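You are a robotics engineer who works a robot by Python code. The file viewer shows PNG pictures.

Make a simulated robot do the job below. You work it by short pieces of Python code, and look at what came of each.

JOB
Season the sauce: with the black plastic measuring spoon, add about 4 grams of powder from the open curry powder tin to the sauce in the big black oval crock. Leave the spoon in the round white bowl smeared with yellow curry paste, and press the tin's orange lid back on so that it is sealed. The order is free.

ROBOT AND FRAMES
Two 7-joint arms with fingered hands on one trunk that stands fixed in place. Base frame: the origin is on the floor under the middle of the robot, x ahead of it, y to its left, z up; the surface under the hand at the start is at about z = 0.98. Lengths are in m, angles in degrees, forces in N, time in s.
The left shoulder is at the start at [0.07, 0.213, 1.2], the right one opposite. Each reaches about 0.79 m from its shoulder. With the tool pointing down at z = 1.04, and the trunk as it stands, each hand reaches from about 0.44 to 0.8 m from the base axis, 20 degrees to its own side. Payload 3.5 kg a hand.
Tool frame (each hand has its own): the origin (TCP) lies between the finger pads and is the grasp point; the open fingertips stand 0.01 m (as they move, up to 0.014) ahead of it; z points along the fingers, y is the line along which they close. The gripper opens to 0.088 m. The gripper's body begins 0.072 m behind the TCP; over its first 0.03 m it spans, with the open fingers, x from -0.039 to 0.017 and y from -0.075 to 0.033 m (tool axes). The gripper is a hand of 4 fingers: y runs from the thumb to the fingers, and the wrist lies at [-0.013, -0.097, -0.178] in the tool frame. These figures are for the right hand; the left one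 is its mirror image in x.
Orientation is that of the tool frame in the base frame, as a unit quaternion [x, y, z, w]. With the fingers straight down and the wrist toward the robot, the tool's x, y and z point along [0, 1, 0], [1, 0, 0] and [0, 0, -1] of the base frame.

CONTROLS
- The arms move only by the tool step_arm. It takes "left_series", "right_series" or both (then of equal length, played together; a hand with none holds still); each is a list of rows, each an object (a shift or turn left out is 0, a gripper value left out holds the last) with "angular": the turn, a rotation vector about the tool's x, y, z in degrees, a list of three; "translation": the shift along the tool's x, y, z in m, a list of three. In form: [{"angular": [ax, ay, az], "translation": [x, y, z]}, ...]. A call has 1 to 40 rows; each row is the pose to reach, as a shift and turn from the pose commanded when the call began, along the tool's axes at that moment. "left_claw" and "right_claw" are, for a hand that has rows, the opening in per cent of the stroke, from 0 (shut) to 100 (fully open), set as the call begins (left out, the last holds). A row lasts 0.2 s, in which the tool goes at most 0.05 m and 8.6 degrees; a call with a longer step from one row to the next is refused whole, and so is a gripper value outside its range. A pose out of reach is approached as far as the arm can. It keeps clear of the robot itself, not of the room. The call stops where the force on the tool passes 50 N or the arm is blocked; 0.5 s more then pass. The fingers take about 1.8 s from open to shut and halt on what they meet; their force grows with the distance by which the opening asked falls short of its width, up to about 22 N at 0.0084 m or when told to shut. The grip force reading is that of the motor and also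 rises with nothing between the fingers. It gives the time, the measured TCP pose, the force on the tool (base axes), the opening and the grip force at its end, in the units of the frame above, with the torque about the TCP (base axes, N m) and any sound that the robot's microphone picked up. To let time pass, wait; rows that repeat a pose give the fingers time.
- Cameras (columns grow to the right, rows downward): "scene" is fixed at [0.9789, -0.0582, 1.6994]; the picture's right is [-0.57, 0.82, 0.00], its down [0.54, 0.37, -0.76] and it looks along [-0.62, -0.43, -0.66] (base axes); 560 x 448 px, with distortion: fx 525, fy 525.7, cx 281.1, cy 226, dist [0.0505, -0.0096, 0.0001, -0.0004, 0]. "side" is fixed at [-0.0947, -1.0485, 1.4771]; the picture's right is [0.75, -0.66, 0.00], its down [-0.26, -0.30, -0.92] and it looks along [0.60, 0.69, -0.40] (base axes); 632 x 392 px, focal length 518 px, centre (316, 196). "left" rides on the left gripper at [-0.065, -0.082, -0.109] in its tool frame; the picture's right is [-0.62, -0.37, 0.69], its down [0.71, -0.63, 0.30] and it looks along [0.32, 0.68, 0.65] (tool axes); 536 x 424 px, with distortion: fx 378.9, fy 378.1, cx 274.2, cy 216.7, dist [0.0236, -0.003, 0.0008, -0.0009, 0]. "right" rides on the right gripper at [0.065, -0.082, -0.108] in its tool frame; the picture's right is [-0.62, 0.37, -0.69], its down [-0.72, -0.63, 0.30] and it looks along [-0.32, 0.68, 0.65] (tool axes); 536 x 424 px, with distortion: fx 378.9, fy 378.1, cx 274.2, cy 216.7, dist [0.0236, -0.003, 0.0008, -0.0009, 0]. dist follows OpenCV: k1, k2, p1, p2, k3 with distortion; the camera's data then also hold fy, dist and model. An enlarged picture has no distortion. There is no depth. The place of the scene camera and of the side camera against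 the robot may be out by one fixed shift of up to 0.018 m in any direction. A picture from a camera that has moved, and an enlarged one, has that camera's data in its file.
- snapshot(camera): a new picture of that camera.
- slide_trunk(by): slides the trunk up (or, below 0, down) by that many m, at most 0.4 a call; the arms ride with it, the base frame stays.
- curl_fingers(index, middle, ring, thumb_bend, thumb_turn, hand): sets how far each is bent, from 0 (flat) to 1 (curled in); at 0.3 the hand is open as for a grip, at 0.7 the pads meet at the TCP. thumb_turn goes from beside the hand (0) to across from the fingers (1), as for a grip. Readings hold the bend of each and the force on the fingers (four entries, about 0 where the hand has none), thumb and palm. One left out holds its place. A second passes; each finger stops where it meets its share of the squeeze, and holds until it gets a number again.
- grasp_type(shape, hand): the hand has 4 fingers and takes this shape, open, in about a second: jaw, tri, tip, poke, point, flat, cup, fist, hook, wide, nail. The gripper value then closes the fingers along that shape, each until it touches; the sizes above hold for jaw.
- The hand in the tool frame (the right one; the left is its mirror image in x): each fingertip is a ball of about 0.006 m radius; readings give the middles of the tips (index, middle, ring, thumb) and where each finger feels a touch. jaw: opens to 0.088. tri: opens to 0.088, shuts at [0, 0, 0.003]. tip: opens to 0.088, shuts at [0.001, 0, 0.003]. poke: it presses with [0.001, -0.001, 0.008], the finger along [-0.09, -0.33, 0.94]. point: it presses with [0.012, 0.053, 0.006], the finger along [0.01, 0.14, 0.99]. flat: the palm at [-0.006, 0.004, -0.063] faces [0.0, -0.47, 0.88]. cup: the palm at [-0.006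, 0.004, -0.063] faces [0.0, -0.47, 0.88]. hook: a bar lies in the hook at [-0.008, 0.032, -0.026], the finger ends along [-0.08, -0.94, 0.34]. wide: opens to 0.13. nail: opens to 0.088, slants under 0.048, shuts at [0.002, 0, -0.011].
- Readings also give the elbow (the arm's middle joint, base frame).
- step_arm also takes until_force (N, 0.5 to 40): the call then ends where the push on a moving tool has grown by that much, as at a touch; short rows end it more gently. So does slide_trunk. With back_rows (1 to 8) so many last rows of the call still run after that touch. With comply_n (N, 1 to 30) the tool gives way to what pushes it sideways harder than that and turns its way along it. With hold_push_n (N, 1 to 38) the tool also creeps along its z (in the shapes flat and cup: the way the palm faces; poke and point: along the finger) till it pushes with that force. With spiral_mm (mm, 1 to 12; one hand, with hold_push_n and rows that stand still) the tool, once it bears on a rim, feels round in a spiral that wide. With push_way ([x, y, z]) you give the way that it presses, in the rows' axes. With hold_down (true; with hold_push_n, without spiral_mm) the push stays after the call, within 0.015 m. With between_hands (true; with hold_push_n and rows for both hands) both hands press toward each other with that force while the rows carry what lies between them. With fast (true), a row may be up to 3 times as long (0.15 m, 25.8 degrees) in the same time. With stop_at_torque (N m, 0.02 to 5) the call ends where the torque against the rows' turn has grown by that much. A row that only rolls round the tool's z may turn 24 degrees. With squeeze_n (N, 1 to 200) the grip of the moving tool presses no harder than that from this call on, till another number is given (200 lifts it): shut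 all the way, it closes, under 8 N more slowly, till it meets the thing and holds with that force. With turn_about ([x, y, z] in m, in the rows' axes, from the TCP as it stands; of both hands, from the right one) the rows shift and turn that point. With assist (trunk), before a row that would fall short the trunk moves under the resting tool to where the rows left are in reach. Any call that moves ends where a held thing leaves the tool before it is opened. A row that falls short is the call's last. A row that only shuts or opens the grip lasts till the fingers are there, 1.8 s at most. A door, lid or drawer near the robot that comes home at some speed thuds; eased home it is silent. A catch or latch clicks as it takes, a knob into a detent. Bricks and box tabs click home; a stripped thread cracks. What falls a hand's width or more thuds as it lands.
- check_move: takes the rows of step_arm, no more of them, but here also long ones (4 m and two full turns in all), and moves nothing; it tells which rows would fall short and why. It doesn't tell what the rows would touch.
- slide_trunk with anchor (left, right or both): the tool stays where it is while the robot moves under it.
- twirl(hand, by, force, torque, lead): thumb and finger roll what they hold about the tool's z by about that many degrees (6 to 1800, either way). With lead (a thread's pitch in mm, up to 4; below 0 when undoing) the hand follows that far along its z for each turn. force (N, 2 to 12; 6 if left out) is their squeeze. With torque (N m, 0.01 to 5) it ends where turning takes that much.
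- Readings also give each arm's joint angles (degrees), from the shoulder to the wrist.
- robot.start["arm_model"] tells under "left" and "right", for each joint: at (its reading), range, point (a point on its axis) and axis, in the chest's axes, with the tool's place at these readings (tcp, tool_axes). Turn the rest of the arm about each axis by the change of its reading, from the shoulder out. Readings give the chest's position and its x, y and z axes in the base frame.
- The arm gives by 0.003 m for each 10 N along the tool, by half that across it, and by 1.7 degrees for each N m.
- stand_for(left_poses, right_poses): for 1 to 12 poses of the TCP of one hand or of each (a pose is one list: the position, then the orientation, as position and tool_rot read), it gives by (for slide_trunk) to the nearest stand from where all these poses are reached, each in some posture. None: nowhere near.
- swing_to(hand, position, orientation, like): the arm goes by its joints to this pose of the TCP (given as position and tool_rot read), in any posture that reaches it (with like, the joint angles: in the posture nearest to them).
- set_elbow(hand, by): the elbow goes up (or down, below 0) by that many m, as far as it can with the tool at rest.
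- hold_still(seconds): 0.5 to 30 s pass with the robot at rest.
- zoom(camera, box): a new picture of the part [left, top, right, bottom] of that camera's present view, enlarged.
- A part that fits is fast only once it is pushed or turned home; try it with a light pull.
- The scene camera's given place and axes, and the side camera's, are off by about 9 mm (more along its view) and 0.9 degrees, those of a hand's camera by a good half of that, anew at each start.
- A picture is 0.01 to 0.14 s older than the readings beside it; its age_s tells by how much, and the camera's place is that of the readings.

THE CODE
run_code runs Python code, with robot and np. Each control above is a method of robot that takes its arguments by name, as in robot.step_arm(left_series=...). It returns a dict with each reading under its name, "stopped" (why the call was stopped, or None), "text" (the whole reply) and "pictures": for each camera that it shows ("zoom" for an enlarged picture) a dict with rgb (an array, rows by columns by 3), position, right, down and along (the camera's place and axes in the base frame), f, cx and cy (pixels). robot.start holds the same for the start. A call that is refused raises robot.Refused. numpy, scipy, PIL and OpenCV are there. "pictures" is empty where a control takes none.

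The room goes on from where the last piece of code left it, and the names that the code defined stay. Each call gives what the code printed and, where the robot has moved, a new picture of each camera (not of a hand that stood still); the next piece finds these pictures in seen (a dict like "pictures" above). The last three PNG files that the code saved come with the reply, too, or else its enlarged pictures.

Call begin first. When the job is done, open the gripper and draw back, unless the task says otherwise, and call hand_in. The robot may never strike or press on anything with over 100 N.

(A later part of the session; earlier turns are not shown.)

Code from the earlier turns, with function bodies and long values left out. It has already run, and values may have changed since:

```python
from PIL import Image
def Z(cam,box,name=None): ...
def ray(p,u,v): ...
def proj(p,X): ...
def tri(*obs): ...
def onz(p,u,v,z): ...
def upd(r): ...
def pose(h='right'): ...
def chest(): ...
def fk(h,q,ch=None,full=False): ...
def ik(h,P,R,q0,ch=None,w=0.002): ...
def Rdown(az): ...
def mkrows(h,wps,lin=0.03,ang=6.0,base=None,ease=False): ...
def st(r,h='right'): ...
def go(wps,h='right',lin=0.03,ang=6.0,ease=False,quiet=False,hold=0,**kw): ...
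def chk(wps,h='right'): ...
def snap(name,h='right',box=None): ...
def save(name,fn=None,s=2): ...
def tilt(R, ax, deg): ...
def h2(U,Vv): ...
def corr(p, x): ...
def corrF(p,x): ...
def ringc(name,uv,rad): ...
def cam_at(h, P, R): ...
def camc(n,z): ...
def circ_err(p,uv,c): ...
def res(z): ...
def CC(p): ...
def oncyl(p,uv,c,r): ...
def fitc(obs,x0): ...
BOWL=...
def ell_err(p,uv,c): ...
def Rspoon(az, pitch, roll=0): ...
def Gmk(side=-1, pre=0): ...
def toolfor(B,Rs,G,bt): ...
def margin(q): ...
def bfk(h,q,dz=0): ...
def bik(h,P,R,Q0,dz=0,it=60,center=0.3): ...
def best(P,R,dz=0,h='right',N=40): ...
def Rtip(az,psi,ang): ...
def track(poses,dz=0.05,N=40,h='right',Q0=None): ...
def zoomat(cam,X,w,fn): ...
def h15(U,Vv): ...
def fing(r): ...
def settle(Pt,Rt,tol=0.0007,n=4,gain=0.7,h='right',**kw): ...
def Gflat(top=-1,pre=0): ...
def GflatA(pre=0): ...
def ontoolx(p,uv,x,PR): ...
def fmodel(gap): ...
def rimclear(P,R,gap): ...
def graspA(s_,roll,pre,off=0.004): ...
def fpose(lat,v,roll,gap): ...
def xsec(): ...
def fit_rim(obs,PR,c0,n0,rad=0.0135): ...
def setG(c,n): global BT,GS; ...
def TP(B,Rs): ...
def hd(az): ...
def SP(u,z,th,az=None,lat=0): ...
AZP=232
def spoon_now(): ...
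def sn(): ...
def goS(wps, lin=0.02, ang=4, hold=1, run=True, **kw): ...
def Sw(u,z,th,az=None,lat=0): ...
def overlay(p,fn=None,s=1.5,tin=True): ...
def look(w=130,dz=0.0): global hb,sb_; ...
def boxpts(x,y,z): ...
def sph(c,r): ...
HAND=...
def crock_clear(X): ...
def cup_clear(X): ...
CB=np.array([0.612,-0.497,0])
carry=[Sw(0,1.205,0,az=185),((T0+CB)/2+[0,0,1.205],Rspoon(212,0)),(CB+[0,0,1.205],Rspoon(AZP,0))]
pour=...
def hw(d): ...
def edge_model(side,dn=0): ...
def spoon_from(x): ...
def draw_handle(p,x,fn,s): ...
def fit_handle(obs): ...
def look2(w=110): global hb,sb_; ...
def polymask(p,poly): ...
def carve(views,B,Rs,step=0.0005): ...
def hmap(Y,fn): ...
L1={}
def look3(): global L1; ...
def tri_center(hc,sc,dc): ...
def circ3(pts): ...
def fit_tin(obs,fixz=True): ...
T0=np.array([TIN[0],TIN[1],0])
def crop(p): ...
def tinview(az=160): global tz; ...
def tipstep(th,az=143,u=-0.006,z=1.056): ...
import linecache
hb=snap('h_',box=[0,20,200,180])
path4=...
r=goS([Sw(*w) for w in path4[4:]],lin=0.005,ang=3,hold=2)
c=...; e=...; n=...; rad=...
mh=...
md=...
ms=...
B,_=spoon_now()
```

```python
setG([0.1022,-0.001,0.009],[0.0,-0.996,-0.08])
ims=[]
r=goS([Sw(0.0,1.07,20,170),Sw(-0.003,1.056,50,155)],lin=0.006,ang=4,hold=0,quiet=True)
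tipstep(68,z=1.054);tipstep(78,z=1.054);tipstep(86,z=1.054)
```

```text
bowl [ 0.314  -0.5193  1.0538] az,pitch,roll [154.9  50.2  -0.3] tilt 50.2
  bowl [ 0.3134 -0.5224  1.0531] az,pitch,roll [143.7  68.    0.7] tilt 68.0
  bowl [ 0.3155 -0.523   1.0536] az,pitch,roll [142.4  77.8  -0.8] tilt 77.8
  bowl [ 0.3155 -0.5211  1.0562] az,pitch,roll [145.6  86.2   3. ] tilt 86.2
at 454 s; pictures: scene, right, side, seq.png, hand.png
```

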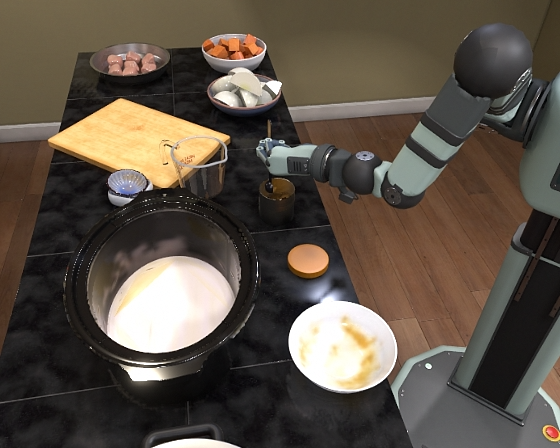

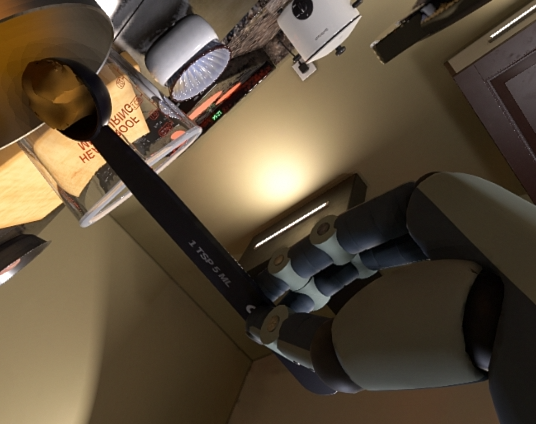

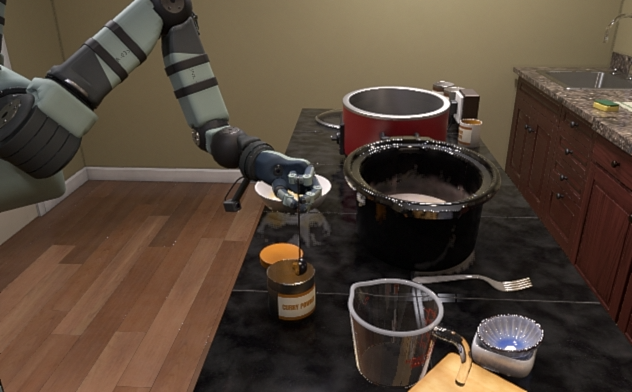

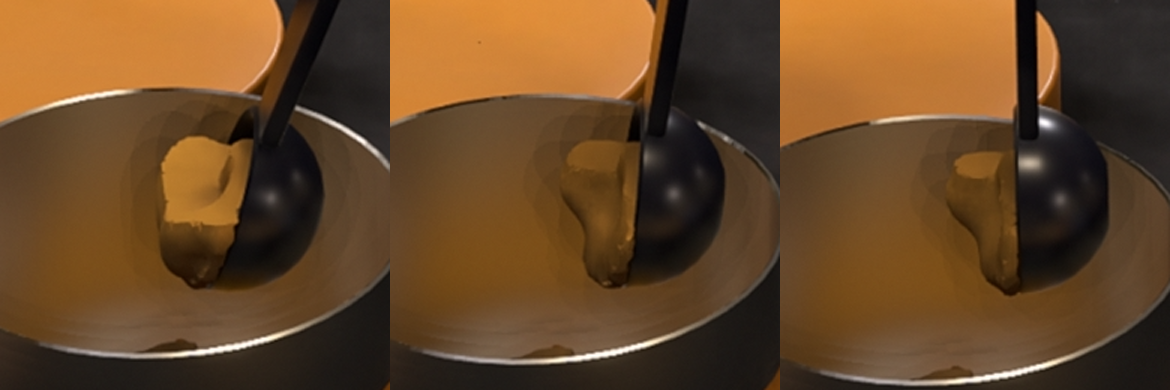

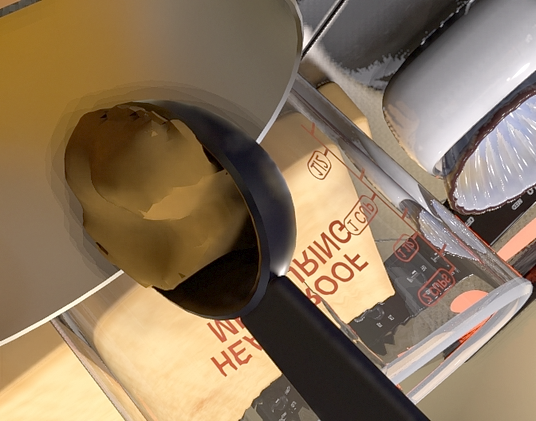

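```python
r=goS([Sw(0,1.06,50,160),Sw(0.002,1.07,20,172),Sw(0.002,1.082,-3,180)],lin=0.006,ang=4,hold=2);fing(r); look3()
```

```text
t 459.7 stopped None | position=[0.4091, -0.5162, 1.0741] tool_rot=[-0.005, 0.735, -0.676, -0.046] force=[0.0, -0.1, -0.9] mean force=[0.04, -0.13, 0.1] moment=[-0.01, -0.02, 0.01] width=0.0004 grasp_force=11.8 finger forces=[5.1, 5.8, 0.0, 0.1, 10.9, 0.1] joint angles=[129.9, -0.2, -18.2, 106.1, 36.1, -17.0, -113.2] elbow=[0.3134, -0.222, 1.408]
    ["right joints allow a turn about the tool's z of: [300.0, -90.0]"]
  bowl [ 0.3069 -0.5196  1.082 ] az,pitch,roll [-179.8   -3.3   -0.3] tilt 3.3
  tips [[0.0085, 0.0033, 0.0024], [-0.0058, 0.0049, 0.0035], [-0.0212, -0.0039, -0.0555], [-0.0005, -0.0066, 0.0021]] touch [[0.0065, 0.0001, 0.0018], [-0.0061, 0.0008, 0.0029], None, [0.0002, -0.0028, 0.0022]] bend [0.71, 0.7, 1.0, 0.69, 1.0]
at 460 s; pictures: scene, right, side, hand.png, side.png, scene.png
```

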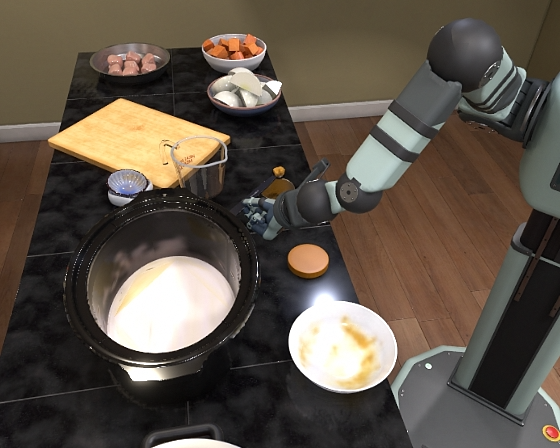

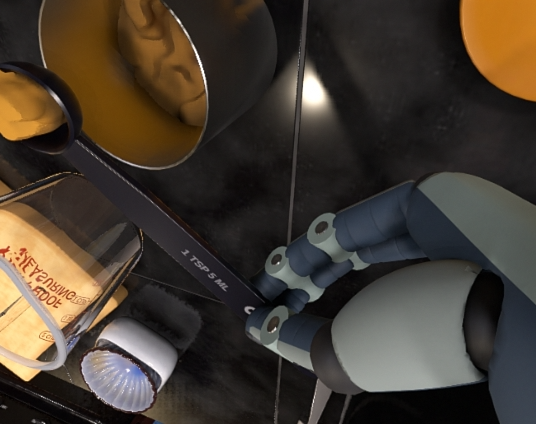

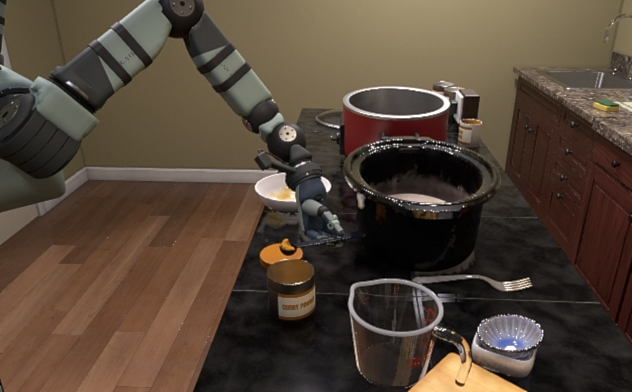

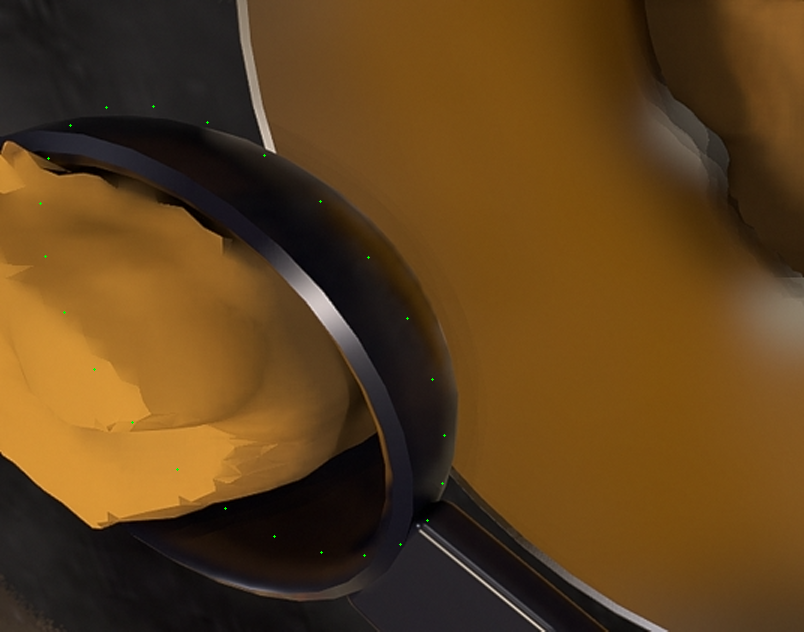

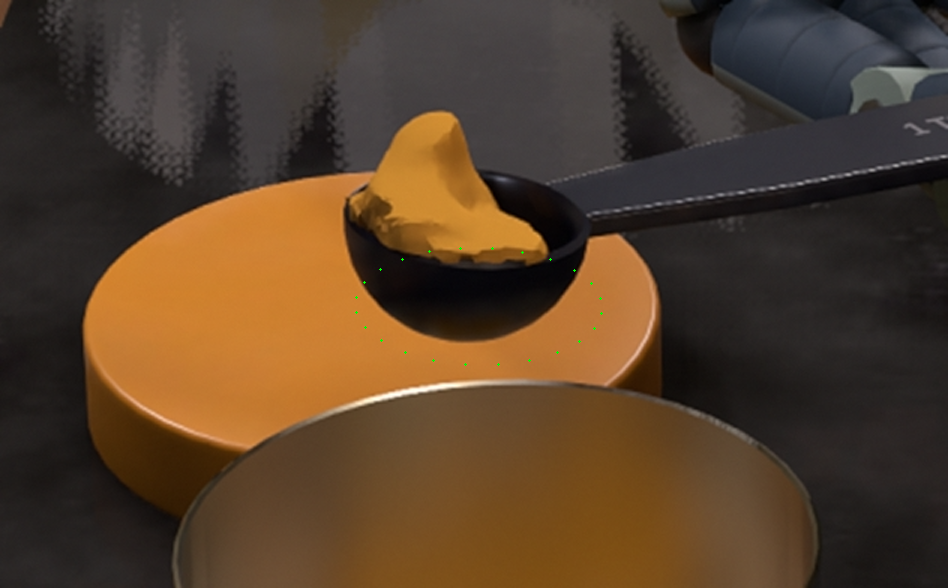

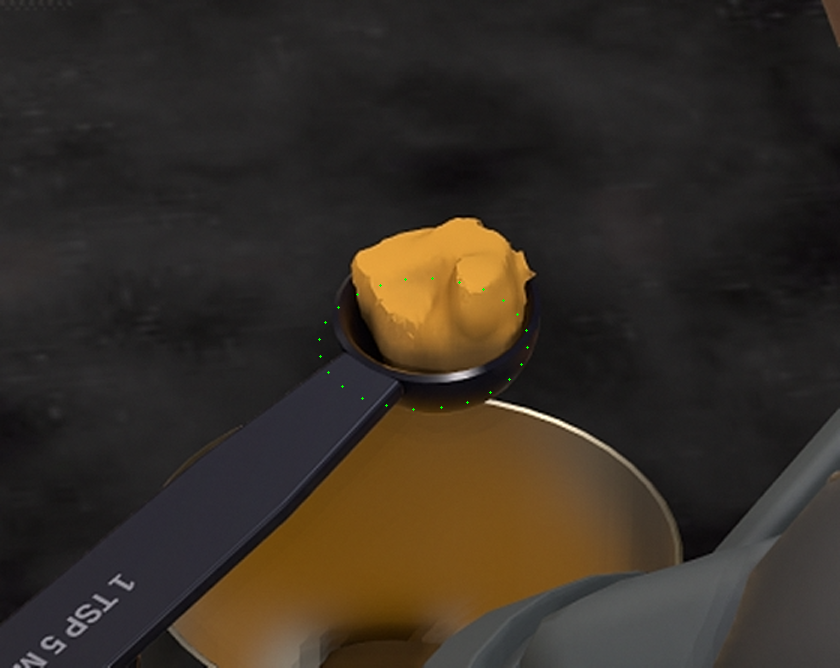

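```python
setG([0.1022,-0.002,0.009],[0.0,-0.996,-0.08])
r=goS([Sw(0,1.13,0,185),carry[0]],lin=0.008,ang=2,hold=0,quiet=True)
r=goS(carry[1:],lin=0.011,ang=2,hold=2);fing(r)
hb=snap('h_',box=[0,20,200,180]);overlay(hb,'hand.png',tin=False)
z_=zoomat('scene',spoon_now()[0],100,'sc.png')
```

```text
bowl [ 0.3075 -0.5145  1.2055] az,pitch,roll [-175.1   -0.1    0.1] tilt 0.1
t 470.1 stopped None | position=[0.6736, -0.4147, 1.2038] tool_rot=[-0.303, 0.668, -0.621, 0.279] force=[0.4, 0.0, 0.3] mean force=[0.31, -0.47, 0.0] moment=[0.0, -0.01, -0.01] width=0.0003 grasp_force=12.2 finger forces=[5.9, 6.0, 0.0, 0.1, 11.7, 0.1] joint angles=[135.9, -2.9, -15.0, 77.9, 15.5, -17.8, -153.3] elbow=[0.2927, -0.2045, 1.4323]
    ["right joints allow a turn about the tool's z of: [360.0, -40.0]"]
  bowl [ 0.6129 -0.4974  1.2055] az,pitch,roll [-128.     0.2    0.3] tilt 0.4
  tips [[0.0086, 0.0043, 0.0025], [-0.0059, 0.0037, 0.0029], [-0.0212, -0.0039, -0.0555], [0.0003, -0.0055, 0.0019]] touch [[0.0082, 0.0003, 0.0026], [-0.0062, 0.0006, 0.0033], None, [0.0007, -0.0022, 0.0033]] bend [0.7, 0.7, 1.0, 0.7, 1.0]
at 470 s; pictures: scene, right, side, hand.png, sc.png
```

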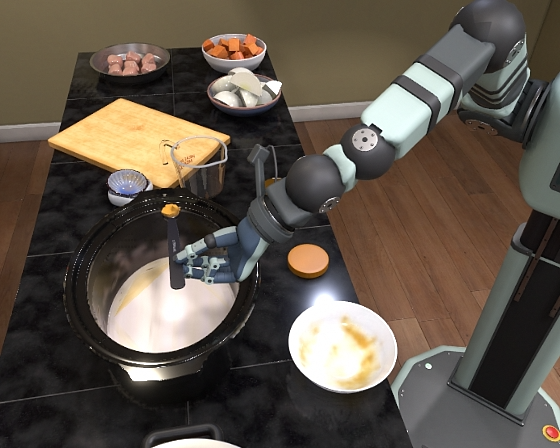

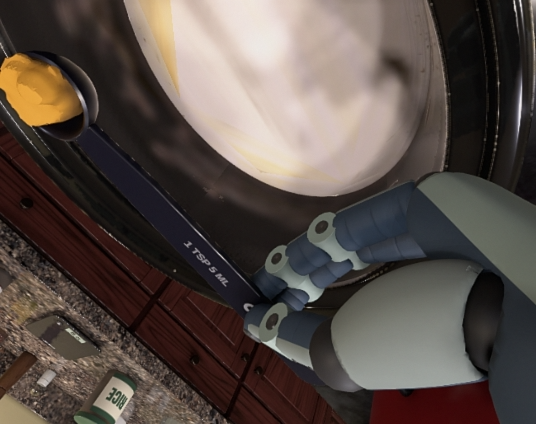

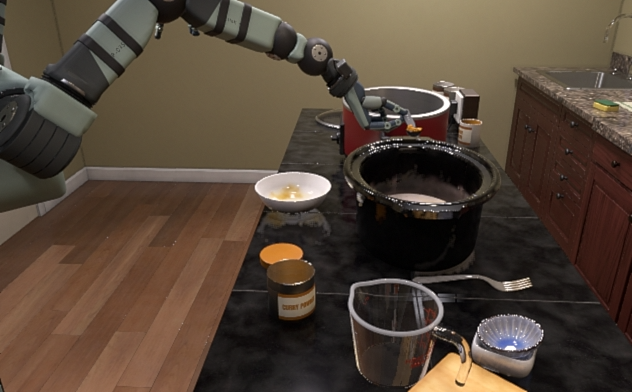

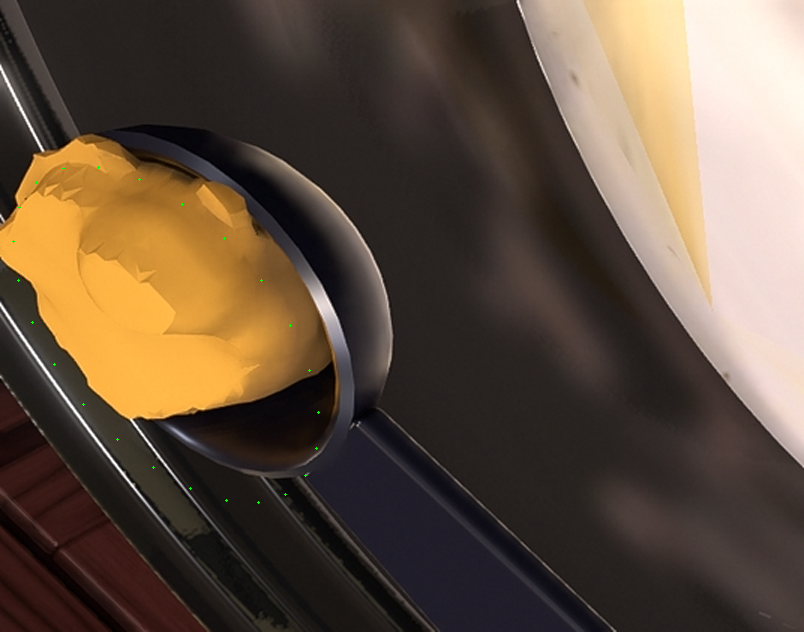

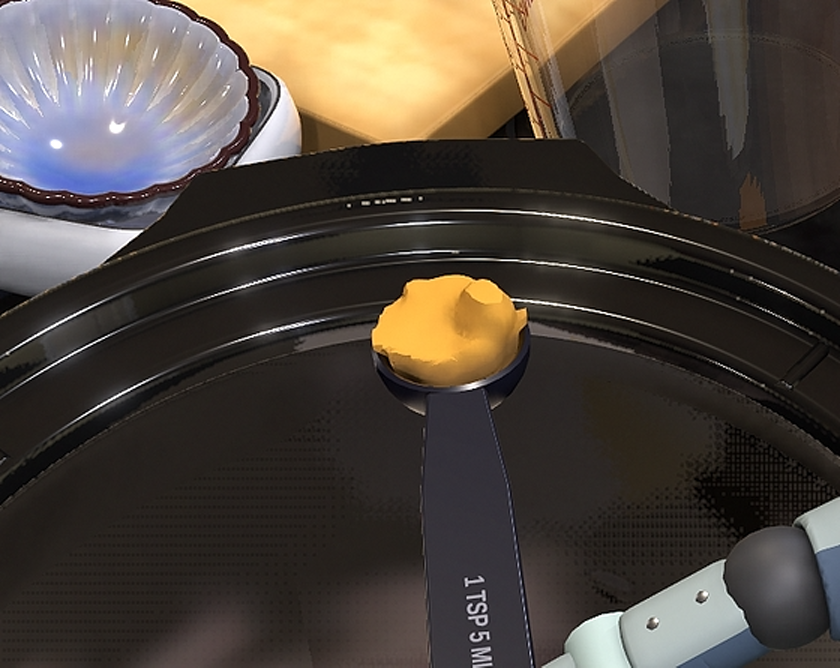

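```python
r=goS(pour[:3],lin=0.01,ang=3.5,hold=3);fing(r)
h1=snap('h_',box=[0,20,200,180]);Image.fromarray(h1['rgb']).save('hand95.png')
r=goS(pour[3:],lin=0.008,ang=3.5,hold=3);fing(r)
h1=snap('h_',box=[0,20,200,180]);Image.fromarray(h1['rgb']).save('hand135.png')
z_=zoomat('scene',[0.63,-0.49,1.05],170,'crock.png')
```

```text
t 477.2 stopped None | position=[0.6048, -0.4999, 1.2727] tool_rot=[0.235, 0.686, -0.172, 0.667] force=[0.8, 0.1, -1.0] mean force=[-0.17, -0.03, 0.05] moment=[0.0, 0.02, 0.0] width=0.0003 grasp_force=12.2 finger forces=[5.6, 5.4, 0.0, 0.0, 10.9, 0.0] joint angles=[164.2, 49.1, -21.3, 95.9, -36.5, 12.6, -138.9] elbow=[0.146, -0.4434, 1.4097]
    ["right joints allow a turn about the tool's z of: [90.0, -130.0]"]
  bowl [ 0.6112 -0.497   1.1703] az,pitch,roll [ 50.9  85.4 179.1] tilt 94.6
  tips [[0.007, 0.0039, 0.0037], [-0.0078, 0.0037, 0.0025], [-0.0212, -0.0039, -0.0555], [0.0004, -0.0059, 0.0024]] touch [[0.0077, 0.0011, 0.0024], [-0.008, 0.0016, 0.003], None, [-0.0002, -0.0018, 0.0021]] bend [0.7, 0.71, 1.0, 0.7, 1.0]
t 480.3 stopped None | position=[0.5666, -0.5522, 1.2986] tool_rot=[0.435, 0.551, 0.078, 0.708] force=[0.7, -0.2, -0.1] mean force=[0.14, -0.47, 0.17] moment=[-0.04, 0.01, 0.0] width=0.0003 grasp_force=12.1 finger forces=[5.8, 5.4, 0.1, 0.0, 11.2, 0.0] joint angles=[157.2, 59.2, -25.5, 90.0, -68.5, 25.7, -121.7] elbow=[0.1451, -0.4751, 1.3612]
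    ["right joints allow a turn about the tool's z of: [50.0, -170.0]"]
  bowl [ 0.6124 -0.4979  1.2245] az,pitch,roll [ 52.4  45.1 180. ] tilt 134.9
  tips [[0.0058, 0.0032, 0.0027], [-0.0089, 0.0055, 0.0031], [-0.0212, -0.0039, -0.0555], [-0.0002, -0.0058, 0.0017]] touch [[0.0064, 0.0009, 0.0028], [-0.0079, 0.0012, 0.0031], None, [-0.0009, -0.0021, 0.0033]] bend [0.7, 0.7, 1.0, 0.7, 1.0]
at 481 s; pictures: scene, right, side, hand95.png, hand135.png, crock.png
```

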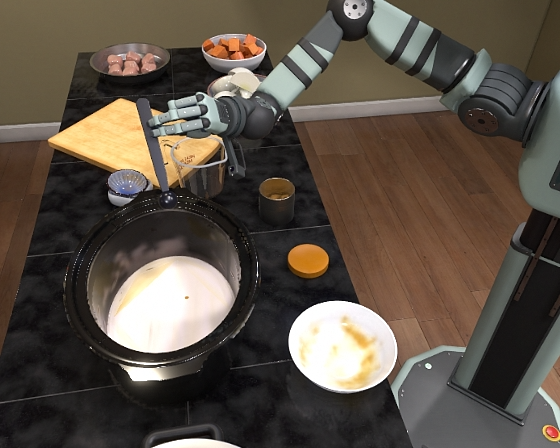

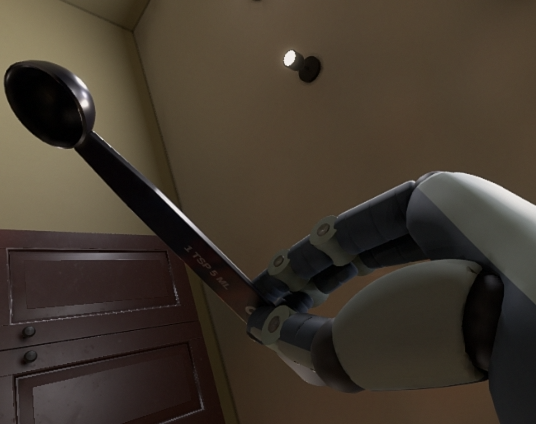

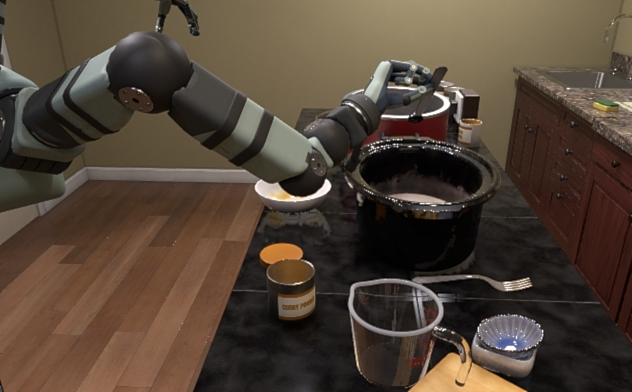

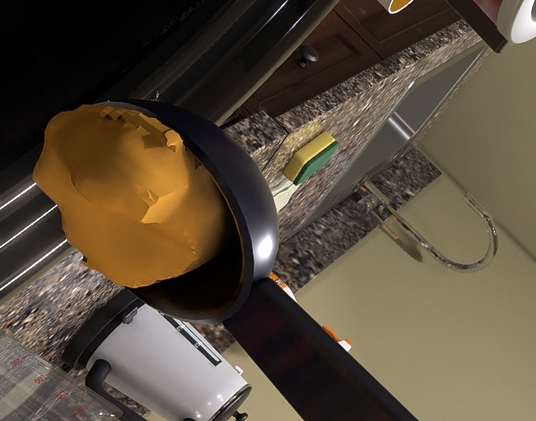

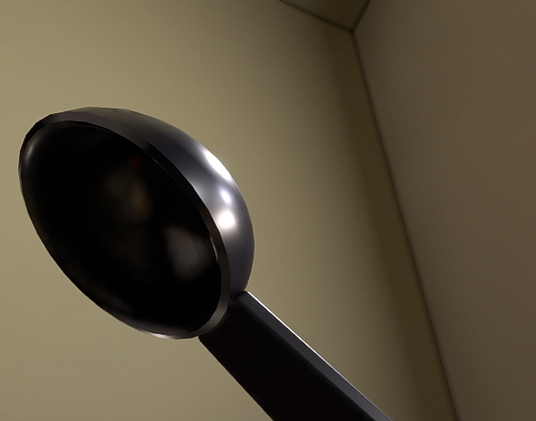

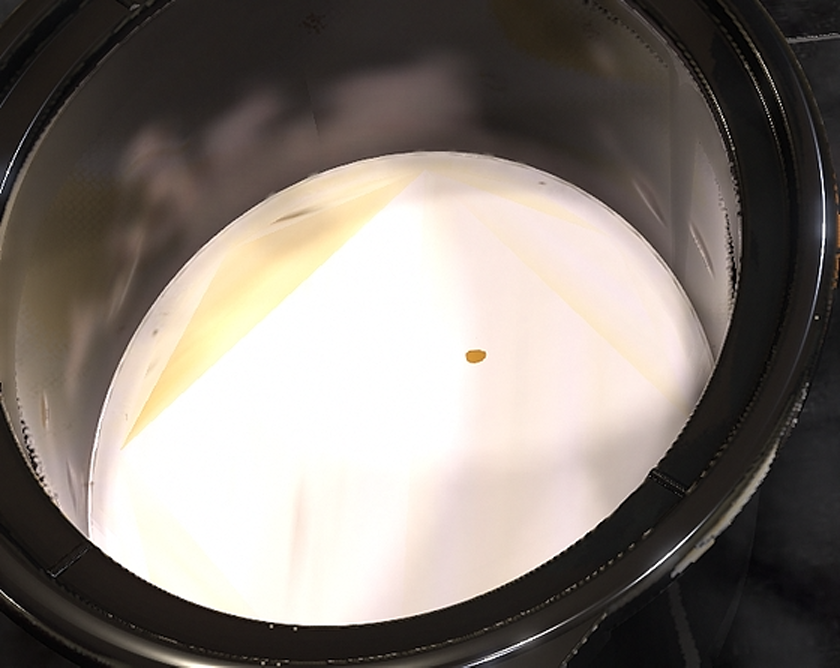

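```python
r=goS([(CB+[0,0,1.2],Rspoon(AZP,95)),(CB+[0,0,1.2],Rspoon(AZP,20)),(CB+[0,0,1.22],Rspoon(AZP,10))],ang=5);fing(r)
B0=np.array([BOWL[0],BOWL[1],0])
bs=zoomat('side',B0+[0.02,0,1.02],150,'b_side.png')
bc=zoomat('scene',B0+[0.05,-0.03,1.02],260,'b_scene.png')
print(tri((CC('s0'),182,428),(CC('d0'),335,133)))
```

```text
t 486.6 stopped None | position=[0.6722, -0.4152, 1.2374] tool_rot=[-0.249, 0.695, -0.586, 0.334] force=[0.1, -0.6, -0.8] moment=[0.0, -0.01, -0.01] width=0.0003 grasp_force=11.6 finger forces=[5.6, 5.1, 0.0, 0.0, 10.4, 0.1] joint angles=[134.0, -13.4, -42.5, 78.7, -20.2, -16.2, -127.7] elbow=[0.2957, -0.1664, 1.4262]
    ["right joints allow a turn about the tool's z of: [350.0, -30.0]"]
  bowl [ 0.6122 -0.4968  1.2209] az,pitch,roll [-128.1   10.4   -0.1] tilt 10.4
  tips [[0.0069, 0.0035, 0.0029], [-0.0089, 0.0055, 0.0031], [-0.0212, -0.0039, -0.0555], [0.0002, -0.006, 0.0027]] touch [[0.0072, 0.0013, 0.003], [-0.0079, 0.0017, 0.0033], None, [0.0001, -0.0024, 0.0029]] bend [0.7, 0.7, 1.0, 0.7, 1.0]
(array([ 0.7587, -0.244 ,  1.1184]), [0.0728, 0.0728])
at 487 s; pictures: scene, right, side, b_side.png, b_scene.png
```

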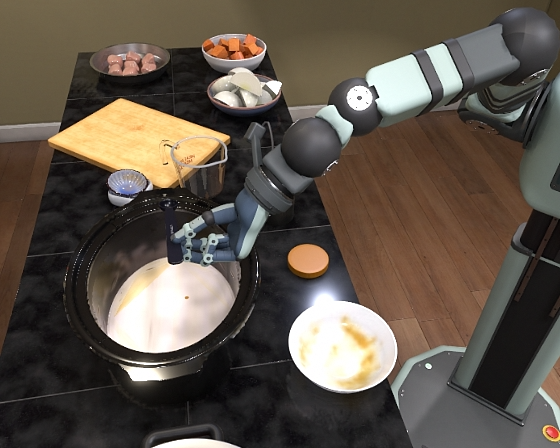

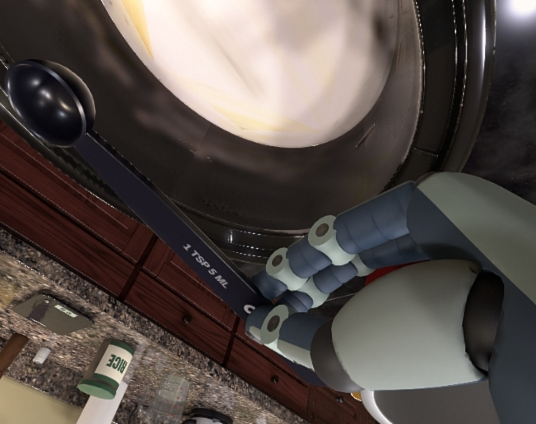

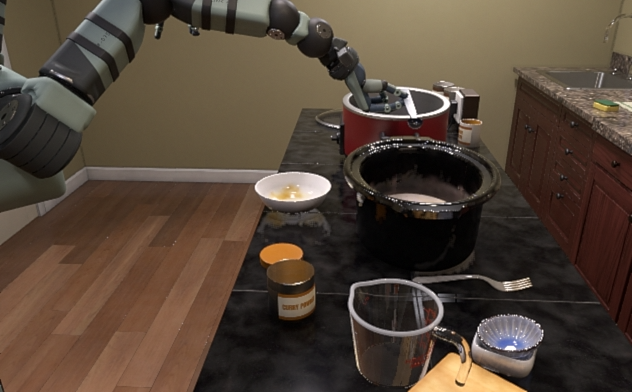

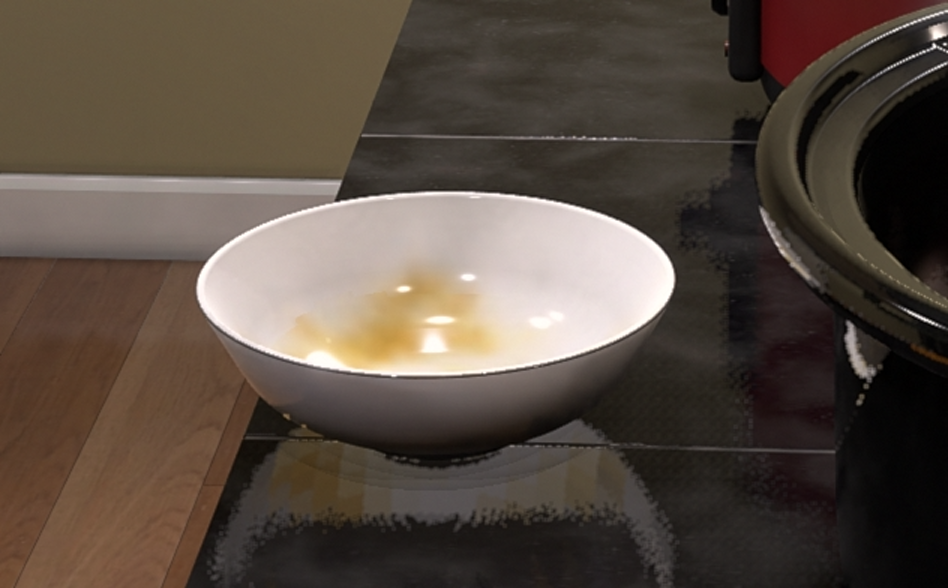

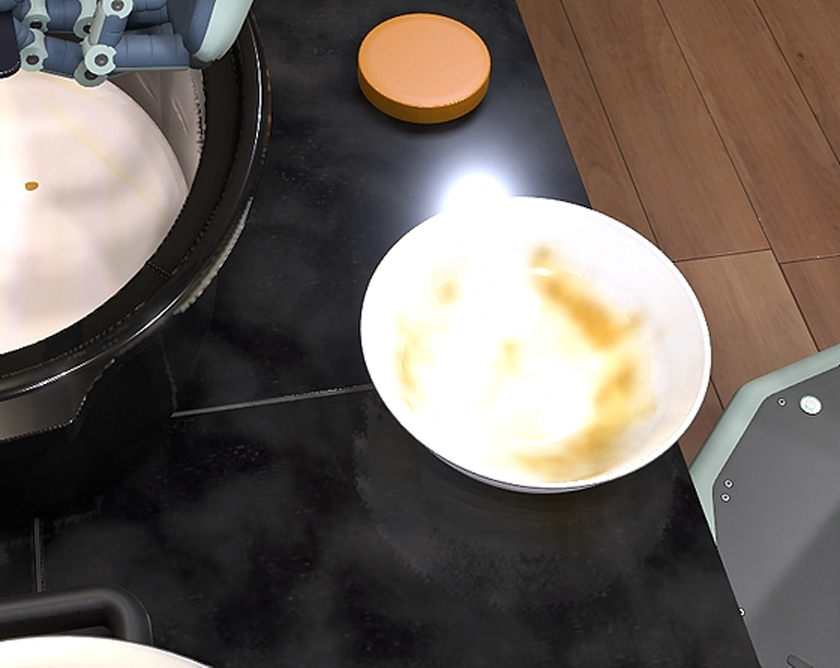

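```python
m=polymask(bs,[(196,290),(200,250),(300,195),(440,185),(600,205),(676,260),(675,295),(660,322),(630,368),(600,398),(560,425),(500,447),(495,456),(470,463),(440,465),(405,462),(385,454),(330,438),(280,411),(245,379),(215,335),(200,310)])
th=np.linspace(0,2*np.pi,72,endpoint=False);prof=[]
for z in np.arange(0.981,1.034,0.004):
    rb=0
    for r_ in np.arange(0.005,0.085,0.0005):
        X=np.c_[BOWL[0]+r_*np.cos(th),BOWL[1]+r_*np.sin(th),0*th+z];uv=np.round((proj(CC(bs),X)+.5)*1.5-.5).astype(int)
        if m[uv[:,1],uv[:,0]].all(): rb=r_
    prof.append((z,rb))
print(np.array(prof).round(4).tolist())
for az in(170,140,110,80):
  for roll in(-60,-75):
    Rs=Rspoon(az,18,roll);Bp=B0+0.022*hd(az)+[0,0,1.010];P_,R_=TP(Bp,Rs);X=P_+R_.apply(HAND);b=best(P_,R_,dz=0.04)
    print(az,roll,'TCP',P_.round(3),'crock',crock_clear(X).round(3),'zmin',X[:,2].min().round(3),None if b is None else (b[0].round(0),round(b[1],1)))
```

```text
[[0.981, 0.034], [0.985, 0.0405], [0.989, 0.047], [0.993, 0.0525], [0.997, 0.0575], [1.001, 0.062], [1.005, 0.065], [1.009, 0.068], [1.013, 0.0705], [1.017, 0.0725], [1.021, 0.075], [1.025, 0.077], [1.029, 0.0785], [1.033, 0.08]]
170 -60 TCP [ 0.62  -0.239  1.043] crock 0.054 zmin 1.035 (array([ 120.,   20.,   35.,   69.,   36.,  -33., -110.]), np.float64(43.2))
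170 -75 TCP [ 0.619 -0.239  1.044] crock 0.037 zmin 1.049 (array([ 120.,   30.,   35.,   71.,   22.,  -38., -111.]), np.float64(50.4))
140 -60 TCP [ 0.605 -0.274  1.043] crock 0.026 zmin 1.035 (array([123.,  20.,  29.,  72.,  38., -28., -82.]), np.float64(42.7))
140 -75 TCP [ 0.604 -0.275  1.044] crock 0.019 zmin 1.049 (array([125.,  35.,  35.,  83.,  31., -18., -88.]), np.float64(45.4))
110 -60 TCP [ 0.574 -0.298  1.043] crock 0.008 zmin 1.035 (array([128.,  16.,  19.,  79.,  38., -27., -49.]), np.float64(38.9))
110 -75 TCP [ 0.573 -0.298  1.044] crock 0.008 zmin 1.049 (array([130.,  34.,  32.,  93.,  40.,  -4., -57.]), np.float64(39.6))
80 -60 TCP [ 0.535 -0.303  1.043] crock 0.003 zmin 1.035 (array([131.,  13.,  16.,  84.,  43., -29., -20.]), np.float64(36.4))
80 -75 TCP [ 0.535 -0.303  1.044] crock 0.011 zmin 1.049 (array([134.,  25.,  27., 100.,  50.,  -3., -20.]), np.float64(33.8))
at 487 s; pictures: none, as the robot has not moved
```

```python
AZB=178
Brel=B0+0.038*hd(AZB)+[0,0,1.017];Rrel=Rspoon(AZB,14,-75)
wp=[(np.array([0.56,-0.37,1.21]),Rspoon(205,10,-15)),(np.array([0.515,-0.25,1.15]),Rspoon(185,14,-45)),(Brel+[0,0,0.07],Rspoon(AZB,14,-62)),(Brel+[0,0,0.03],Rrel)]
for w in goS(wp,run=False)[::3]:
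    X=w[0]+w[1].apply(HAND);print(crock_clear(X).round(3),np.linalg.norm(X-[0.76,-0.244,1.118],axis=1).min().round(3),end=' | ')
c_=chk([TP(*w) for w in wp+[(Brel,Rrel)]])
if 'every row' in c_['text']:
    r=goS(wp,lin=0.015,ang=4,hold=2,until_force=None) if False else goS(wp,lin=0.015,ang=4,hold=2);fing(r)
    hb=snap('h_');overlay(hb,'hand.png',tin=False,s=2)
    bs=zoomat('side',B0+[0.02,0,1.05],150,None);overlay(bs,'side.png',tin=False)
    bc=zoomat('scene',B0+[0.02,0,1.04],170,None);overlay(bc,'scene.png',tin=False)
```

```text
0.059 0.153 | 0.058 0.132 | 0.064 0.118 | 0.085 0.112 | 0.105 0.116 | 0.11 0.118 | 0.102 0.108 | 0.074 0.104 | 0.062 0.107 | every row is in reach
right fingertips at the last pose, as now bent (base frame): [[0.6, -0.224, 1.038], [0.614, -0.224, 1.041], [0.616, -0.223, 1.101], [0.606, -0.234, 1.042]]
t 493.1 stopped None | position=[0.6055, -0.2278, 1.0724] tool_rot=[0.03, 0.991, -0.091, 0.088] force=[0.7, -0.7, 0.2] mean force=[0.15, 0.33, -0.18] moment=[0.01, -0.03, 0.02] width=0.0003 grasp_force=11.9 finger forces=[6.1, 5.1, 0.1, 0.0, 11.2, 0.0] joint angles=[127.3, 16.4, 2.7, 69.2, -24.9, -49.0, -82.1] elbow=[0.3099, -0.2926, 1.3884]
    ["right joints allow a turn about the tool's z of: [180.0, -60.0]"]
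  bowl [ 0.5064 -0.227   1.0456] az,pitch,roll [177.9  13.7 -75.1] tilt 75.5
  tips [[0.0085, 0.0045, 0.003], [-0.0089, 0.0055, 0.0031], [-0.0212, -0.0039, -0.0555], [0.0002, -0.006, 0.0027]] touch [[0.0078, 0.0009, 0.0035], [-0.0079, 0.0013, 0.0034], None, [-0.0002, -0.0016, 0.0033]] bend [0.7, 0.7, 1.0, 0.7, 1.0]
at 493 s; pictures: scene, right, side, hand.png, side.png, scene.png
```

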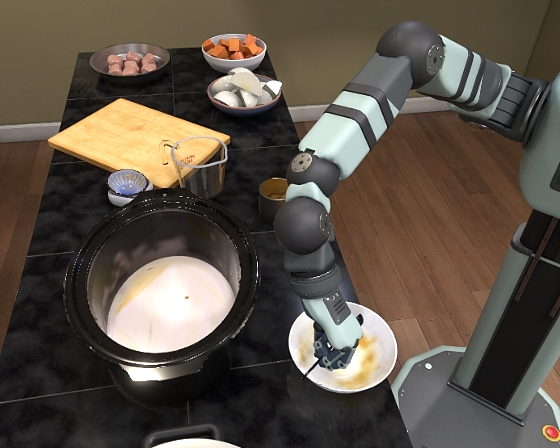

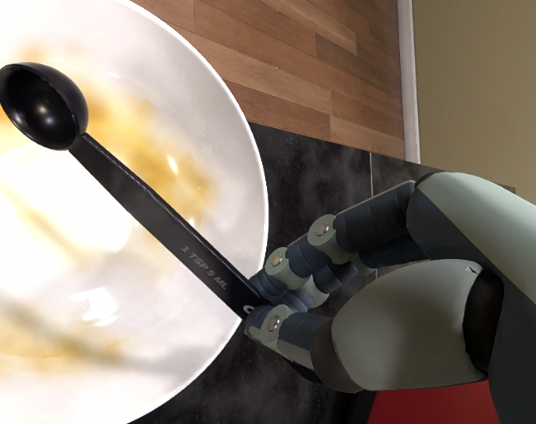

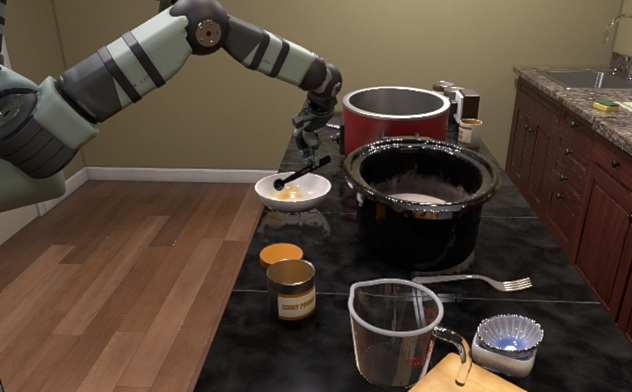

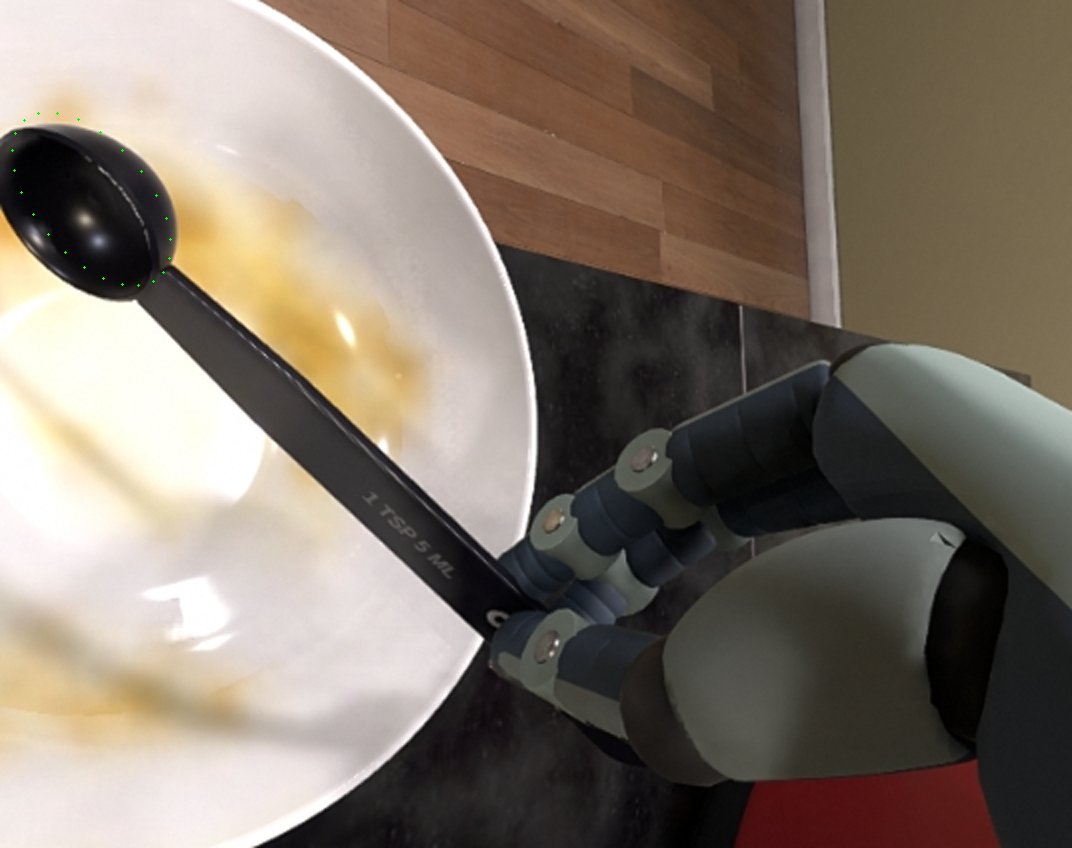

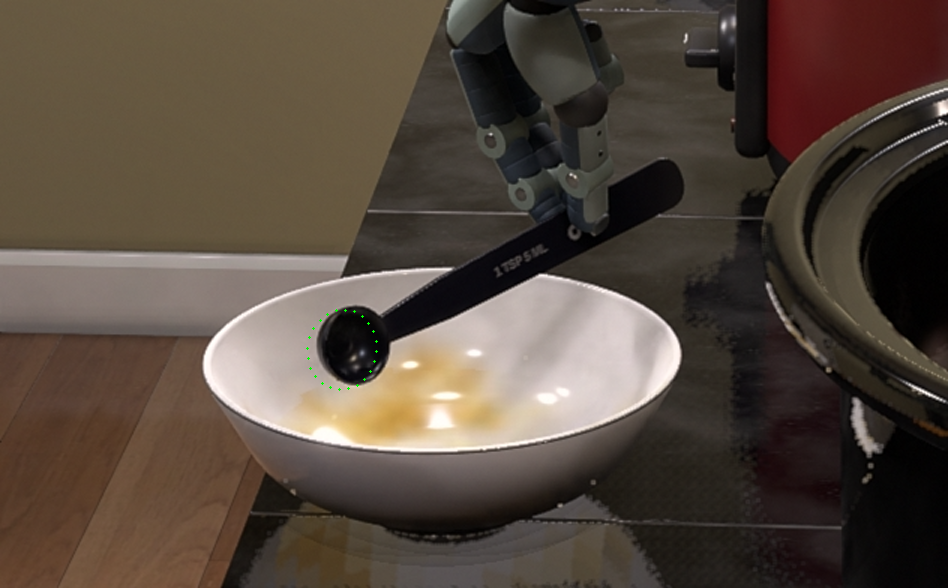

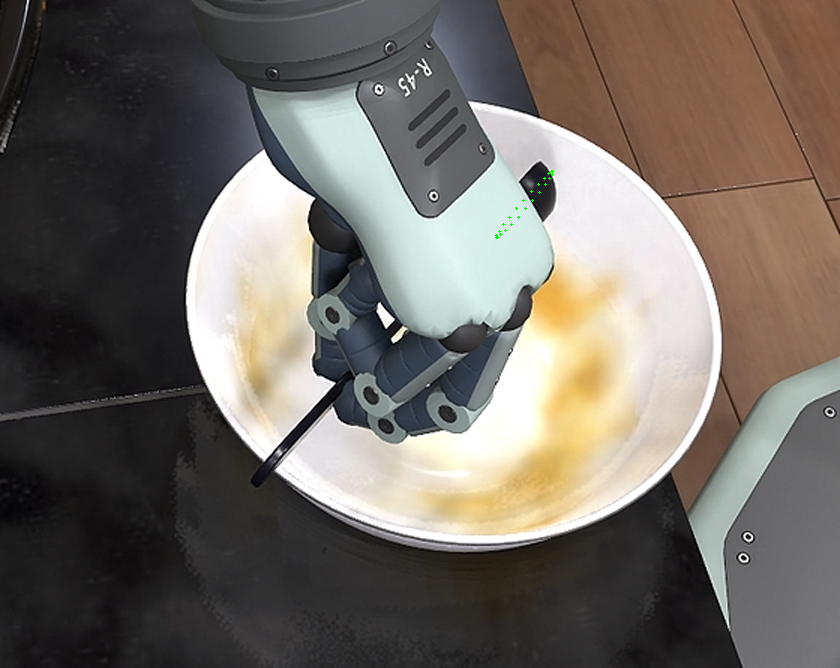

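```python
Brel=B0+0.043*hd(AZB)+[0,0,1.0175]
r=goS([(Brel+[0,0,0.012],Rrel),(Brel,Rspoon(AZB,15,-75))],lin=0.003,ang=3,hold=2,until_force=2.0);fing(r)
hb=snap('h_');overlay(hb,'hand.png',tin=False,s=2)
bs=zoomat('side',B0+[0.02,0,1.04],130,None);overlay(bs,'side.png',tin=False)
```

```text
t 495.9 stopped None | position=[0.6013, -0.229, 1.0473] tool_rot=[0.03, 0.99, -0.093, 0.101] force=[-1.5, 0.4, -0.7] mean force=[0.25, 0.39, 0.02] moment=[0.01, -0.02, -0.01] width=0.0003 grasp_force=11.9 finger forces=[6.1, 5.2, 0.0, 0.0, 11.2, 0.0] joint angles=[126.5, 16.8, 2.8, 73.4, -22.3, -43.5, -86.4] elbow=[0.3125, -0.2986, 1.3847]
    ["right joints allow a turn about the tool's z of: [190.0, -160.0]"]
  bowl [ 0.503  -0.2285  1.018 ] az,pitch,roll [178.1  15.2 -74.8] tilt 75.4
  tips [[0.005, 0.0039, 0.0026], [-0.0068, 0.0045, 0.0029], [-0.0212, -0.0039, -0.0555], [0.0012, -0.0061, 0.003]] touch [[0.0055, 0.001, 0.0032], [-0.0074, 0.0016, 0.0028], None, [0.0009, -0.0012, 0.0023]] bend [0.7, 0.71, 1.0, 0.7, 1.0]
at 496 s; pictures: scene, right, side, hand.png, side.png
```

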